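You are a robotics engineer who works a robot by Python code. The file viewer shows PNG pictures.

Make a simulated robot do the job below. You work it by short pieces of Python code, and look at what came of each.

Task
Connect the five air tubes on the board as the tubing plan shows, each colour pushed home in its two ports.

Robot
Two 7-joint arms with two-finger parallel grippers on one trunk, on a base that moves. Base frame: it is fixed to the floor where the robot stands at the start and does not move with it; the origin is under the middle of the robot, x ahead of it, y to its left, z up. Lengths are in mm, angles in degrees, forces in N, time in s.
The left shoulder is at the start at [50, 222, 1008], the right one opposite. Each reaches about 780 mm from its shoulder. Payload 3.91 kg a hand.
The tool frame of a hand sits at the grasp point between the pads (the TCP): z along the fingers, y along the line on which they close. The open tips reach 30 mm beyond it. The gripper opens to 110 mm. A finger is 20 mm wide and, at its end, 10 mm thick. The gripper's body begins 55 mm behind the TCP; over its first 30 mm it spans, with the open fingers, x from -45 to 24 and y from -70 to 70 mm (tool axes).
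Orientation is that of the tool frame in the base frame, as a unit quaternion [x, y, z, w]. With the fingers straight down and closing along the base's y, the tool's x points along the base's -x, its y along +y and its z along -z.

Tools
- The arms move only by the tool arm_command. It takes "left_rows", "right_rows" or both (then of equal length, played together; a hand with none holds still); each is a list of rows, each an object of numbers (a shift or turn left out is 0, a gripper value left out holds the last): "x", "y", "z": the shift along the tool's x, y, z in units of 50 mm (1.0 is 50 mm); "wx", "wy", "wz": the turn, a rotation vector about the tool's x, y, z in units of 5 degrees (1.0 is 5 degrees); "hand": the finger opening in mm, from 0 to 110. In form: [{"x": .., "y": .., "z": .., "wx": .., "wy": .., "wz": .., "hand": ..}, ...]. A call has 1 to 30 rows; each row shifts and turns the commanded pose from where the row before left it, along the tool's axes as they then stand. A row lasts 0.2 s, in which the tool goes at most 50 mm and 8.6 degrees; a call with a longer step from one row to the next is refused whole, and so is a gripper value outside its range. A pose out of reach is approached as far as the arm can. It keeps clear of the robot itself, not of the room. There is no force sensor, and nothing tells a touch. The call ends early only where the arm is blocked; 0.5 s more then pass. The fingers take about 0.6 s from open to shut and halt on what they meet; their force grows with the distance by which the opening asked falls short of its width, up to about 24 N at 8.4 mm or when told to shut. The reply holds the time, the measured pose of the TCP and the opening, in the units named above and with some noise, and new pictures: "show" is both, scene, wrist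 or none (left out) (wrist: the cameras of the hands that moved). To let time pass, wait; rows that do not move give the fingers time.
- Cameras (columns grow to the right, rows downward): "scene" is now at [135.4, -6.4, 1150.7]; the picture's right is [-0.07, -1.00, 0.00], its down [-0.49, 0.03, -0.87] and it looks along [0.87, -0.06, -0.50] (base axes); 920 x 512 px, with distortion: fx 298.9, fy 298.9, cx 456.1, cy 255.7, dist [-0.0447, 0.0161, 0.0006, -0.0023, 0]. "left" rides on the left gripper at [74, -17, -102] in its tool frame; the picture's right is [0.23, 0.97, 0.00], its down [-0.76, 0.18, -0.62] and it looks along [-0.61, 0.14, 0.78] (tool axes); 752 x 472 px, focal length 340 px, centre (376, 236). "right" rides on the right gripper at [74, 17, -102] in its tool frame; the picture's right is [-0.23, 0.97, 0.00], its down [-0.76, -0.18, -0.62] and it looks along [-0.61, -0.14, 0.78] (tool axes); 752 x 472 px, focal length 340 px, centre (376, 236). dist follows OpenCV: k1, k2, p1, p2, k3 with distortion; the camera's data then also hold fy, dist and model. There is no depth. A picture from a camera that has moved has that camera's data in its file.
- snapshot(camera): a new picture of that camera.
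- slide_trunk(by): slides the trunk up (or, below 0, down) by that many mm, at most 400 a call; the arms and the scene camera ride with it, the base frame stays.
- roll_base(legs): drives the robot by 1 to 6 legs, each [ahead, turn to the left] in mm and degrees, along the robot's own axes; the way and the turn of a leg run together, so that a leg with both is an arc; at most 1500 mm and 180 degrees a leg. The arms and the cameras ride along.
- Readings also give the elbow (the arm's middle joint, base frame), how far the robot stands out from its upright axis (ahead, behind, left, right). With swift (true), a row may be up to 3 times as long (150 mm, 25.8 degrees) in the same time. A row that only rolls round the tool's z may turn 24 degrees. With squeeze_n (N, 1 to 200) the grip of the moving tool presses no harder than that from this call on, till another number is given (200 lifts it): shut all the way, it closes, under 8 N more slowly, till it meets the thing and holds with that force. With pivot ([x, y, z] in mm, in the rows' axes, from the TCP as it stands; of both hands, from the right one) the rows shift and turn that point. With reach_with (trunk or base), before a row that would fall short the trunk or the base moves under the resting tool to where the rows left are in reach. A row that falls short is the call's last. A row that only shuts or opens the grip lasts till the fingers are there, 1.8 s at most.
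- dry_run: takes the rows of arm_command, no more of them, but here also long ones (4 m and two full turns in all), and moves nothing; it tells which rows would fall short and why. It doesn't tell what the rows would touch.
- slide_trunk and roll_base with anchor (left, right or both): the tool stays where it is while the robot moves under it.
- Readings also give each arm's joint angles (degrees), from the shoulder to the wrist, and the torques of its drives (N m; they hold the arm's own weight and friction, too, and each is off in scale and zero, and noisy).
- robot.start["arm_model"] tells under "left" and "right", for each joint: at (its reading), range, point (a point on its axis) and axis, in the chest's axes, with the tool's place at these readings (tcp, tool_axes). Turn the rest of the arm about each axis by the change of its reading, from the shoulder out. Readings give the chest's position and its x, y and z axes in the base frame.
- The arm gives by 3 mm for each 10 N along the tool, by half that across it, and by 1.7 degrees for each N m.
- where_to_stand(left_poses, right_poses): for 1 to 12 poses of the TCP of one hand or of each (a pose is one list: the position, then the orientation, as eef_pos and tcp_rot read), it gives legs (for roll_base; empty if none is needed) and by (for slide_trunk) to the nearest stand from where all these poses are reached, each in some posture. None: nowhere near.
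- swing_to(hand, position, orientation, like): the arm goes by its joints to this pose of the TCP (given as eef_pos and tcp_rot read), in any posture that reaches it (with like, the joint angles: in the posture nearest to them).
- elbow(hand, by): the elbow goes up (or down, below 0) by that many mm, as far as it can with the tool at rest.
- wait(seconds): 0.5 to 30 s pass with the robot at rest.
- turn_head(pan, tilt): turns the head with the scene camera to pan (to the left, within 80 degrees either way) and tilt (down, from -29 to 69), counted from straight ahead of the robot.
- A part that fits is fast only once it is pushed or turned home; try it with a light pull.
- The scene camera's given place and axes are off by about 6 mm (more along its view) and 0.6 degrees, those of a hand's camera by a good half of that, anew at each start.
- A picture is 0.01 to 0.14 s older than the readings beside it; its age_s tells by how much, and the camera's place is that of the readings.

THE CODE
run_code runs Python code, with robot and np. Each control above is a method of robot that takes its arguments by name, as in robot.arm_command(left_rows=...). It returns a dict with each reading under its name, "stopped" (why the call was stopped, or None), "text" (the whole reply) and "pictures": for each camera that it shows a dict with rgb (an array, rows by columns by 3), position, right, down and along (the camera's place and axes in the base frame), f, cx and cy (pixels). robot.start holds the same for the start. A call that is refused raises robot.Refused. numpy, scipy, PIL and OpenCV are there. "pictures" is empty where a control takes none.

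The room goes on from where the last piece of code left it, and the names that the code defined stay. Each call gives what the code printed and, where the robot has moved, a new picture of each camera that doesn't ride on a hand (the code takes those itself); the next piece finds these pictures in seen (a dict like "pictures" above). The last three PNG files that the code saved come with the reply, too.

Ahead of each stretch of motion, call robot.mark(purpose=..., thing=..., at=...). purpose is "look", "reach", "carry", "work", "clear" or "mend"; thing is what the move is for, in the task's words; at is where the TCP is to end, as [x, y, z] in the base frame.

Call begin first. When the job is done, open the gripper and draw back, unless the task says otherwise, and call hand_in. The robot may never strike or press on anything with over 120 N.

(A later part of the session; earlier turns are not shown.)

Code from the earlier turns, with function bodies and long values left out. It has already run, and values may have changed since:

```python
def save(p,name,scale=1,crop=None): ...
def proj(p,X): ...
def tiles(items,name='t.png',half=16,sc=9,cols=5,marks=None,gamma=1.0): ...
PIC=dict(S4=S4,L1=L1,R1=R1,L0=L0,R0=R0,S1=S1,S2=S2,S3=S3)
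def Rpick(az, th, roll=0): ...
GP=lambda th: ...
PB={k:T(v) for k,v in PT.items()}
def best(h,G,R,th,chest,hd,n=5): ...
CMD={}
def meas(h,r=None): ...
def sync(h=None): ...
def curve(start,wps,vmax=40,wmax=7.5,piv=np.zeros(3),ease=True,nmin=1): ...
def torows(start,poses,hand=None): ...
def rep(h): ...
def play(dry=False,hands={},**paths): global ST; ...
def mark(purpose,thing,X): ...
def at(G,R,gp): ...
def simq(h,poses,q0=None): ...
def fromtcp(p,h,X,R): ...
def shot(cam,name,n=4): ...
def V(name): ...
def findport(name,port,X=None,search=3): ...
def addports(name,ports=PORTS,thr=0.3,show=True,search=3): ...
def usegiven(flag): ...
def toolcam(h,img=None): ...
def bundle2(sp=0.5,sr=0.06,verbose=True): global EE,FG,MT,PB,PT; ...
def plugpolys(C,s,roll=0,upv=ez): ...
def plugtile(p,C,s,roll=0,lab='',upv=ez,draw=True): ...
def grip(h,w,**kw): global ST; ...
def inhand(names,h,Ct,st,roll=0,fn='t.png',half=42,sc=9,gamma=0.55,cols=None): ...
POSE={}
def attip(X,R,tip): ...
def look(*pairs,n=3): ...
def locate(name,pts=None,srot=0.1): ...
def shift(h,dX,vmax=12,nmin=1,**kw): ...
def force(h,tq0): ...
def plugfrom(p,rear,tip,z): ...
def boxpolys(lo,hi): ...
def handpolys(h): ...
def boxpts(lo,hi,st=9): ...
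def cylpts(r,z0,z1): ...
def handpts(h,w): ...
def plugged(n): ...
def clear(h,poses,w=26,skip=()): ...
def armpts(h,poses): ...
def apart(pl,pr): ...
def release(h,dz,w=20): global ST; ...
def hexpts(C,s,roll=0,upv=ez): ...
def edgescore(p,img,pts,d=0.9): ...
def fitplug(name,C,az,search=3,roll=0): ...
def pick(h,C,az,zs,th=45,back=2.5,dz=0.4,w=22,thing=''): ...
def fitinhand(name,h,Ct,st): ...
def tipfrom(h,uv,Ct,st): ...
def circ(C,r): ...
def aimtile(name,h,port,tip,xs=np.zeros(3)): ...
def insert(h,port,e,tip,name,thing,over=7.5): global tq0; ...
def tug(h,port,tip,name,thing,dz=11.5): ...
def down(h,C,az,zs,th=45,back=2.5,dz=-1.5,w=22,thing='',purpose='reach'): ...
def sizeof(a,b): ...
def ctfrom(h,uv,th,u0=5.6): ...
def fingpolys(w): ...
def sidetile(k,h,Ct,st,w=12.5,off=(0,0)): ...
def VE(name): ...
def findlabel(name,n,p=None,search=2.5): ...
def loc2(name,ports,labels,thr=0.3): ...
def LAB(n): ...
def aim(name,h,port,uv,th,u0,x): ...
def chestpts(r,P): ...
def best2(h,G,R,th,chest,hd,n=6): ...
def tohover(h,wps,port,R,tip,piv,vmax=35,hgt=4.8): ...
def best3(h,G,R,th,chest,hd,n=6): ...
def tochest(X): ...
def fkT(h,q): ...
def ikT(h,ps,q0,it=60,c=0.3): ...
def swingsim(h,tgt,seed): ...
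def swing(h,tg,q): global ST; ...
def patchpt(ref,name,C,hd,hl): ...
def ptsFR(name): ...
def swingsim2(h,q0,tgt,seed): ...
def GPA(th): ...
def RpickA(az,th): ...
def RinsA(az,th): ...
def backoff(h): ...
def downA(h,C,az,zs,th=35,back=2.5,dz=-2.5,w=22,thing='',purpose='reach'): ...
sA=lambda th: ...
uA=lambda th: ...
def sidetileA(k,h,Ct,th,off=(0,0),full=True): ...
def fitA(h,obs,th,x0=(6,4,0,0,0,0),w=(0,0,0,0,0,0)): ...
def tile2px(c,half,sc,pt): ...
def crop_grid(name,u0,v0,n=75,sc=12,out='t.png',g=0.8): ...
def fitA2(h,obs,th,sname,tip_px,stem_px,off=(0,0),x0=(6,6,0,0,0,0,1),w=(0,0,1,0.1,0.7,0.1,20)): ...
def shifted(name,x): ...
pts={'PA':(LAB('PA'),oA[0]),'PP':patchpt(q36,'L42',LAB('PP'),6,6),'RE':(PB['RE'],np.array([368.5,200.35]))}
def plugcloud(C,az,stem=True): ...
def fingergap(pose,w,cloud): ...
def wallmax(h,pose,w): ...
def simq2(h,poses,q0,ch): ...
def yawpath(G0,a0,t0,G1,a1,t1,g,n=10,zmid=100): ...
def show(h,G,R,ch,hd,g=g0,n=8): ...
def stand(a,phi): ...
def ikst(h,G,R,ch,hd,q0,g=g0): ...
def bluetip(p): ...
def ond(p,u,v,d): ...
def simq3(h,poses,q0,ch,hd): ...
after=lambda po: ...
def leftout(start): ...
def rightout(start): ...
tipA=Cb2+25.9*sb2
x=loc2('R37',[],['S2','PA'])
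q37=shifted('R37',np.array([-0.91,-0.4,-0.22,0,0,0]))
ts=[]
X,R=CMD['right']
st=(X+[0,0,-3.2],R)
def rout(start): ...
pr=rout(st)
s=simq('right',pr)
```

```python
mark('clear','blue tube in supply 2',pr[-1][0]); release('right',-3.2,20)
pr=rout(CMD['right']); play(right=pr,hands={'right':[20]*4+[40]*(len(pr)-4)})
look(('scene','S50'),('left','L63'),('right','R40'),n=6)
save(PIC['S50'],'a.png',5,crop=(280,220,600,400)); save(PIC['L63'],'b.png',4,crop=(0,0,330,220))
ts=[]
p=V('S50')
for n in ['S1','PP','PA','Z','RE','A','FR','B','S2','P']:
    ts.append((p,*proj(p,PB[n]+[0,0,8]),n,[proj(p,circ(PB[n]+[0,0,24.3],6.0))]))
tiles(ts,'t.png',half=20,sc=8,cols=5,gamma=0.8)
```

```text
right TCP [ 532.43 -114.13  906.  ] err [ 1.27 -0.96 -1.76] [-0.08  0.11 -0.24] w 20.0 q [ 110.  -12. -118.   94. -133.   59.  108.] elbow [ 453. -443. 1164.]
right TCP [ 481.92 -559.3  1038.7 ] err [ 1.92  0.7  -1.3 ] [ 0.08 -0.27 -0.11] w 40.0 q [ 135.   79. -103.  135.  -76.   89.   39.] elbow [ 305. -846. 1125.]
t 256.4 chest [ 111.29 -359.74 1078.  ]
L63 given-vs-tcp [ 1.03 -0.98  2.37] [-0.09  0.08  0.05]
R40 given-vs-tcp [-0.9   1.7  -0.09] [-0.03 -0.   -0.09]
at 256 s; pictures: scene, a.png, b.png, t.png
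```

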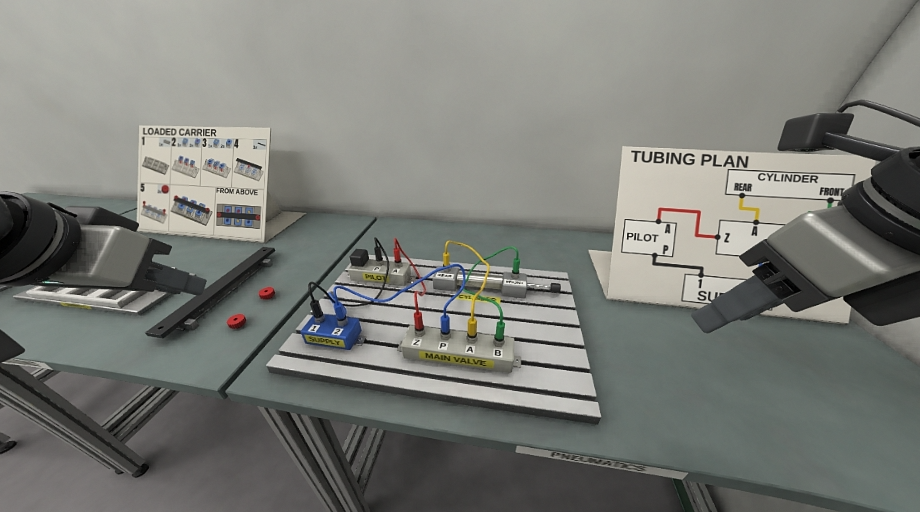

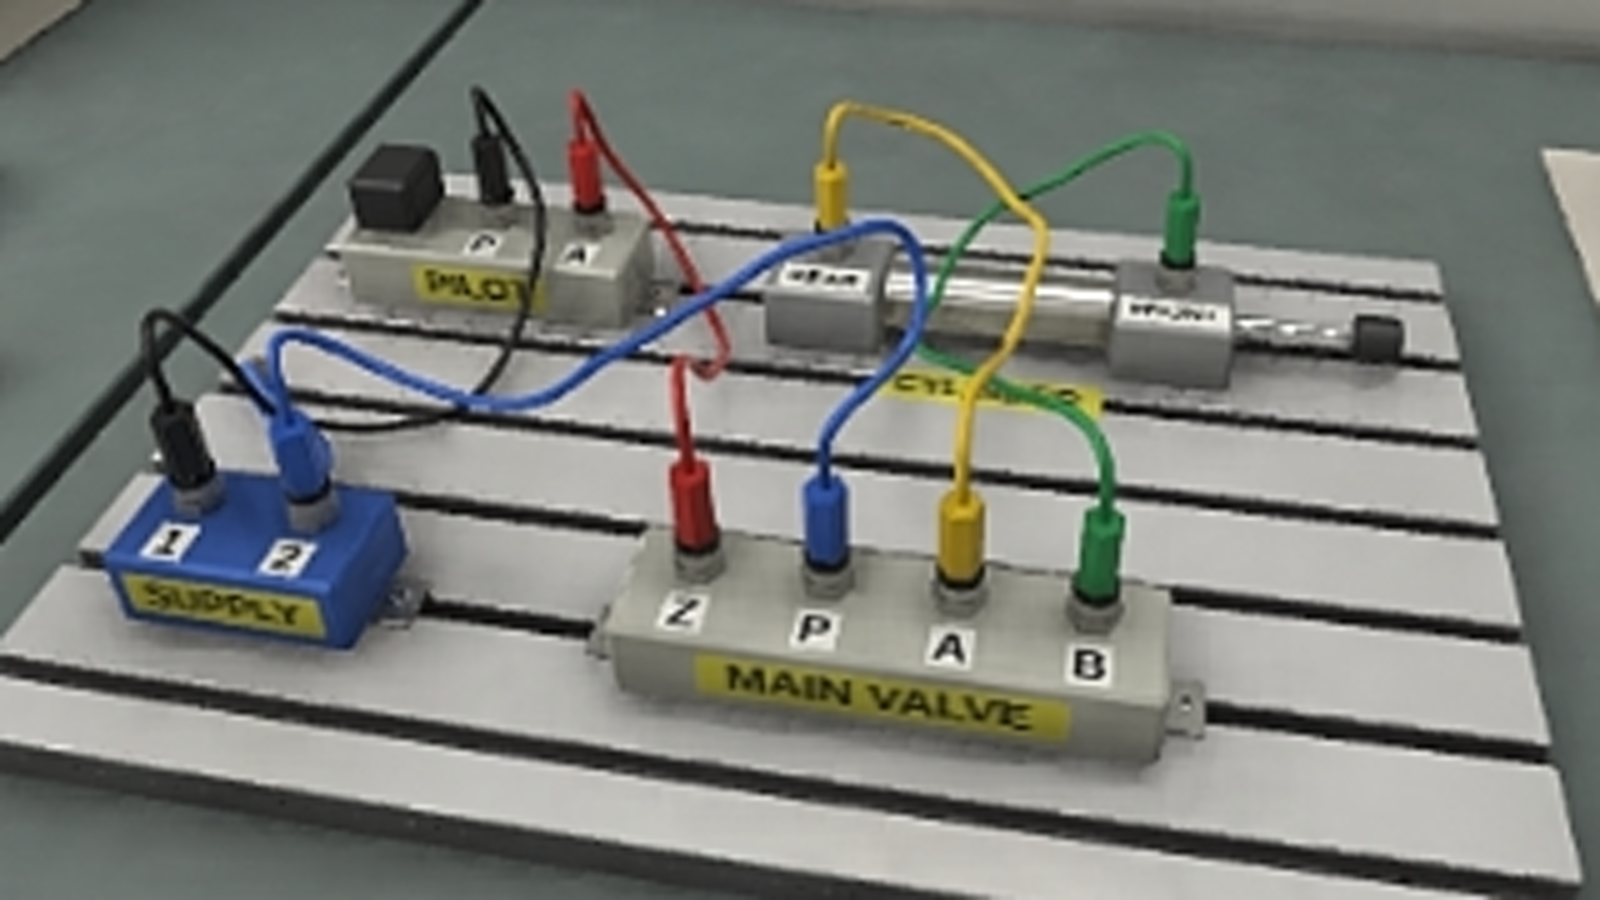

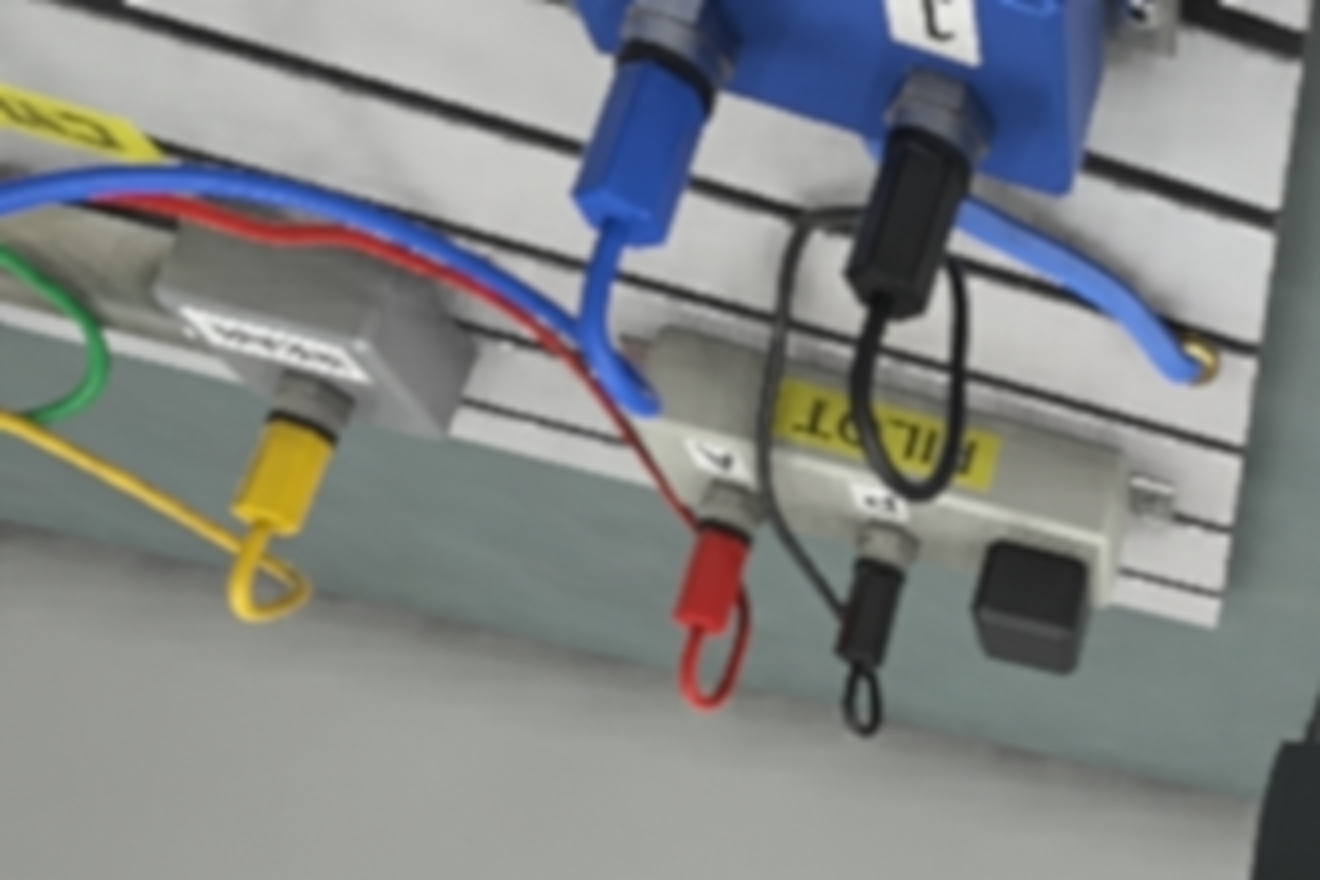

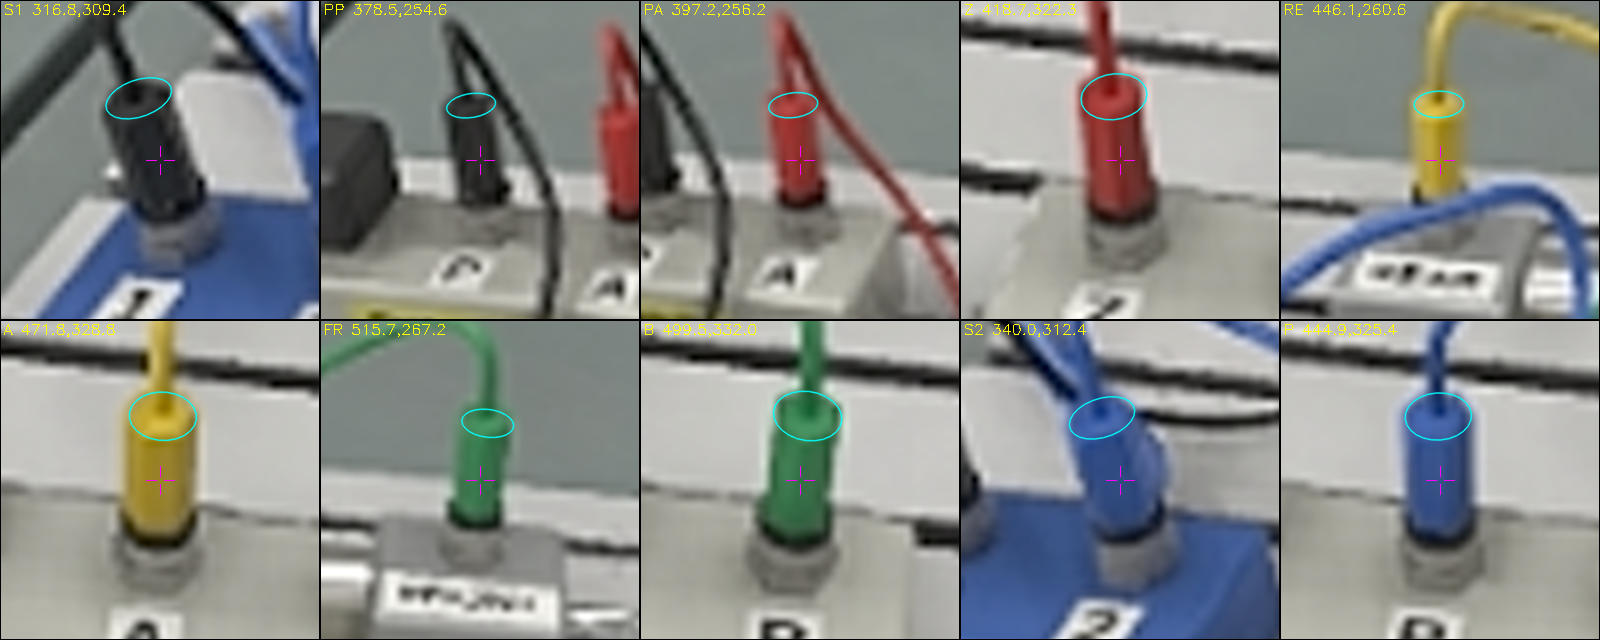

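Request:
hand_in()

```text
Handed in.
```

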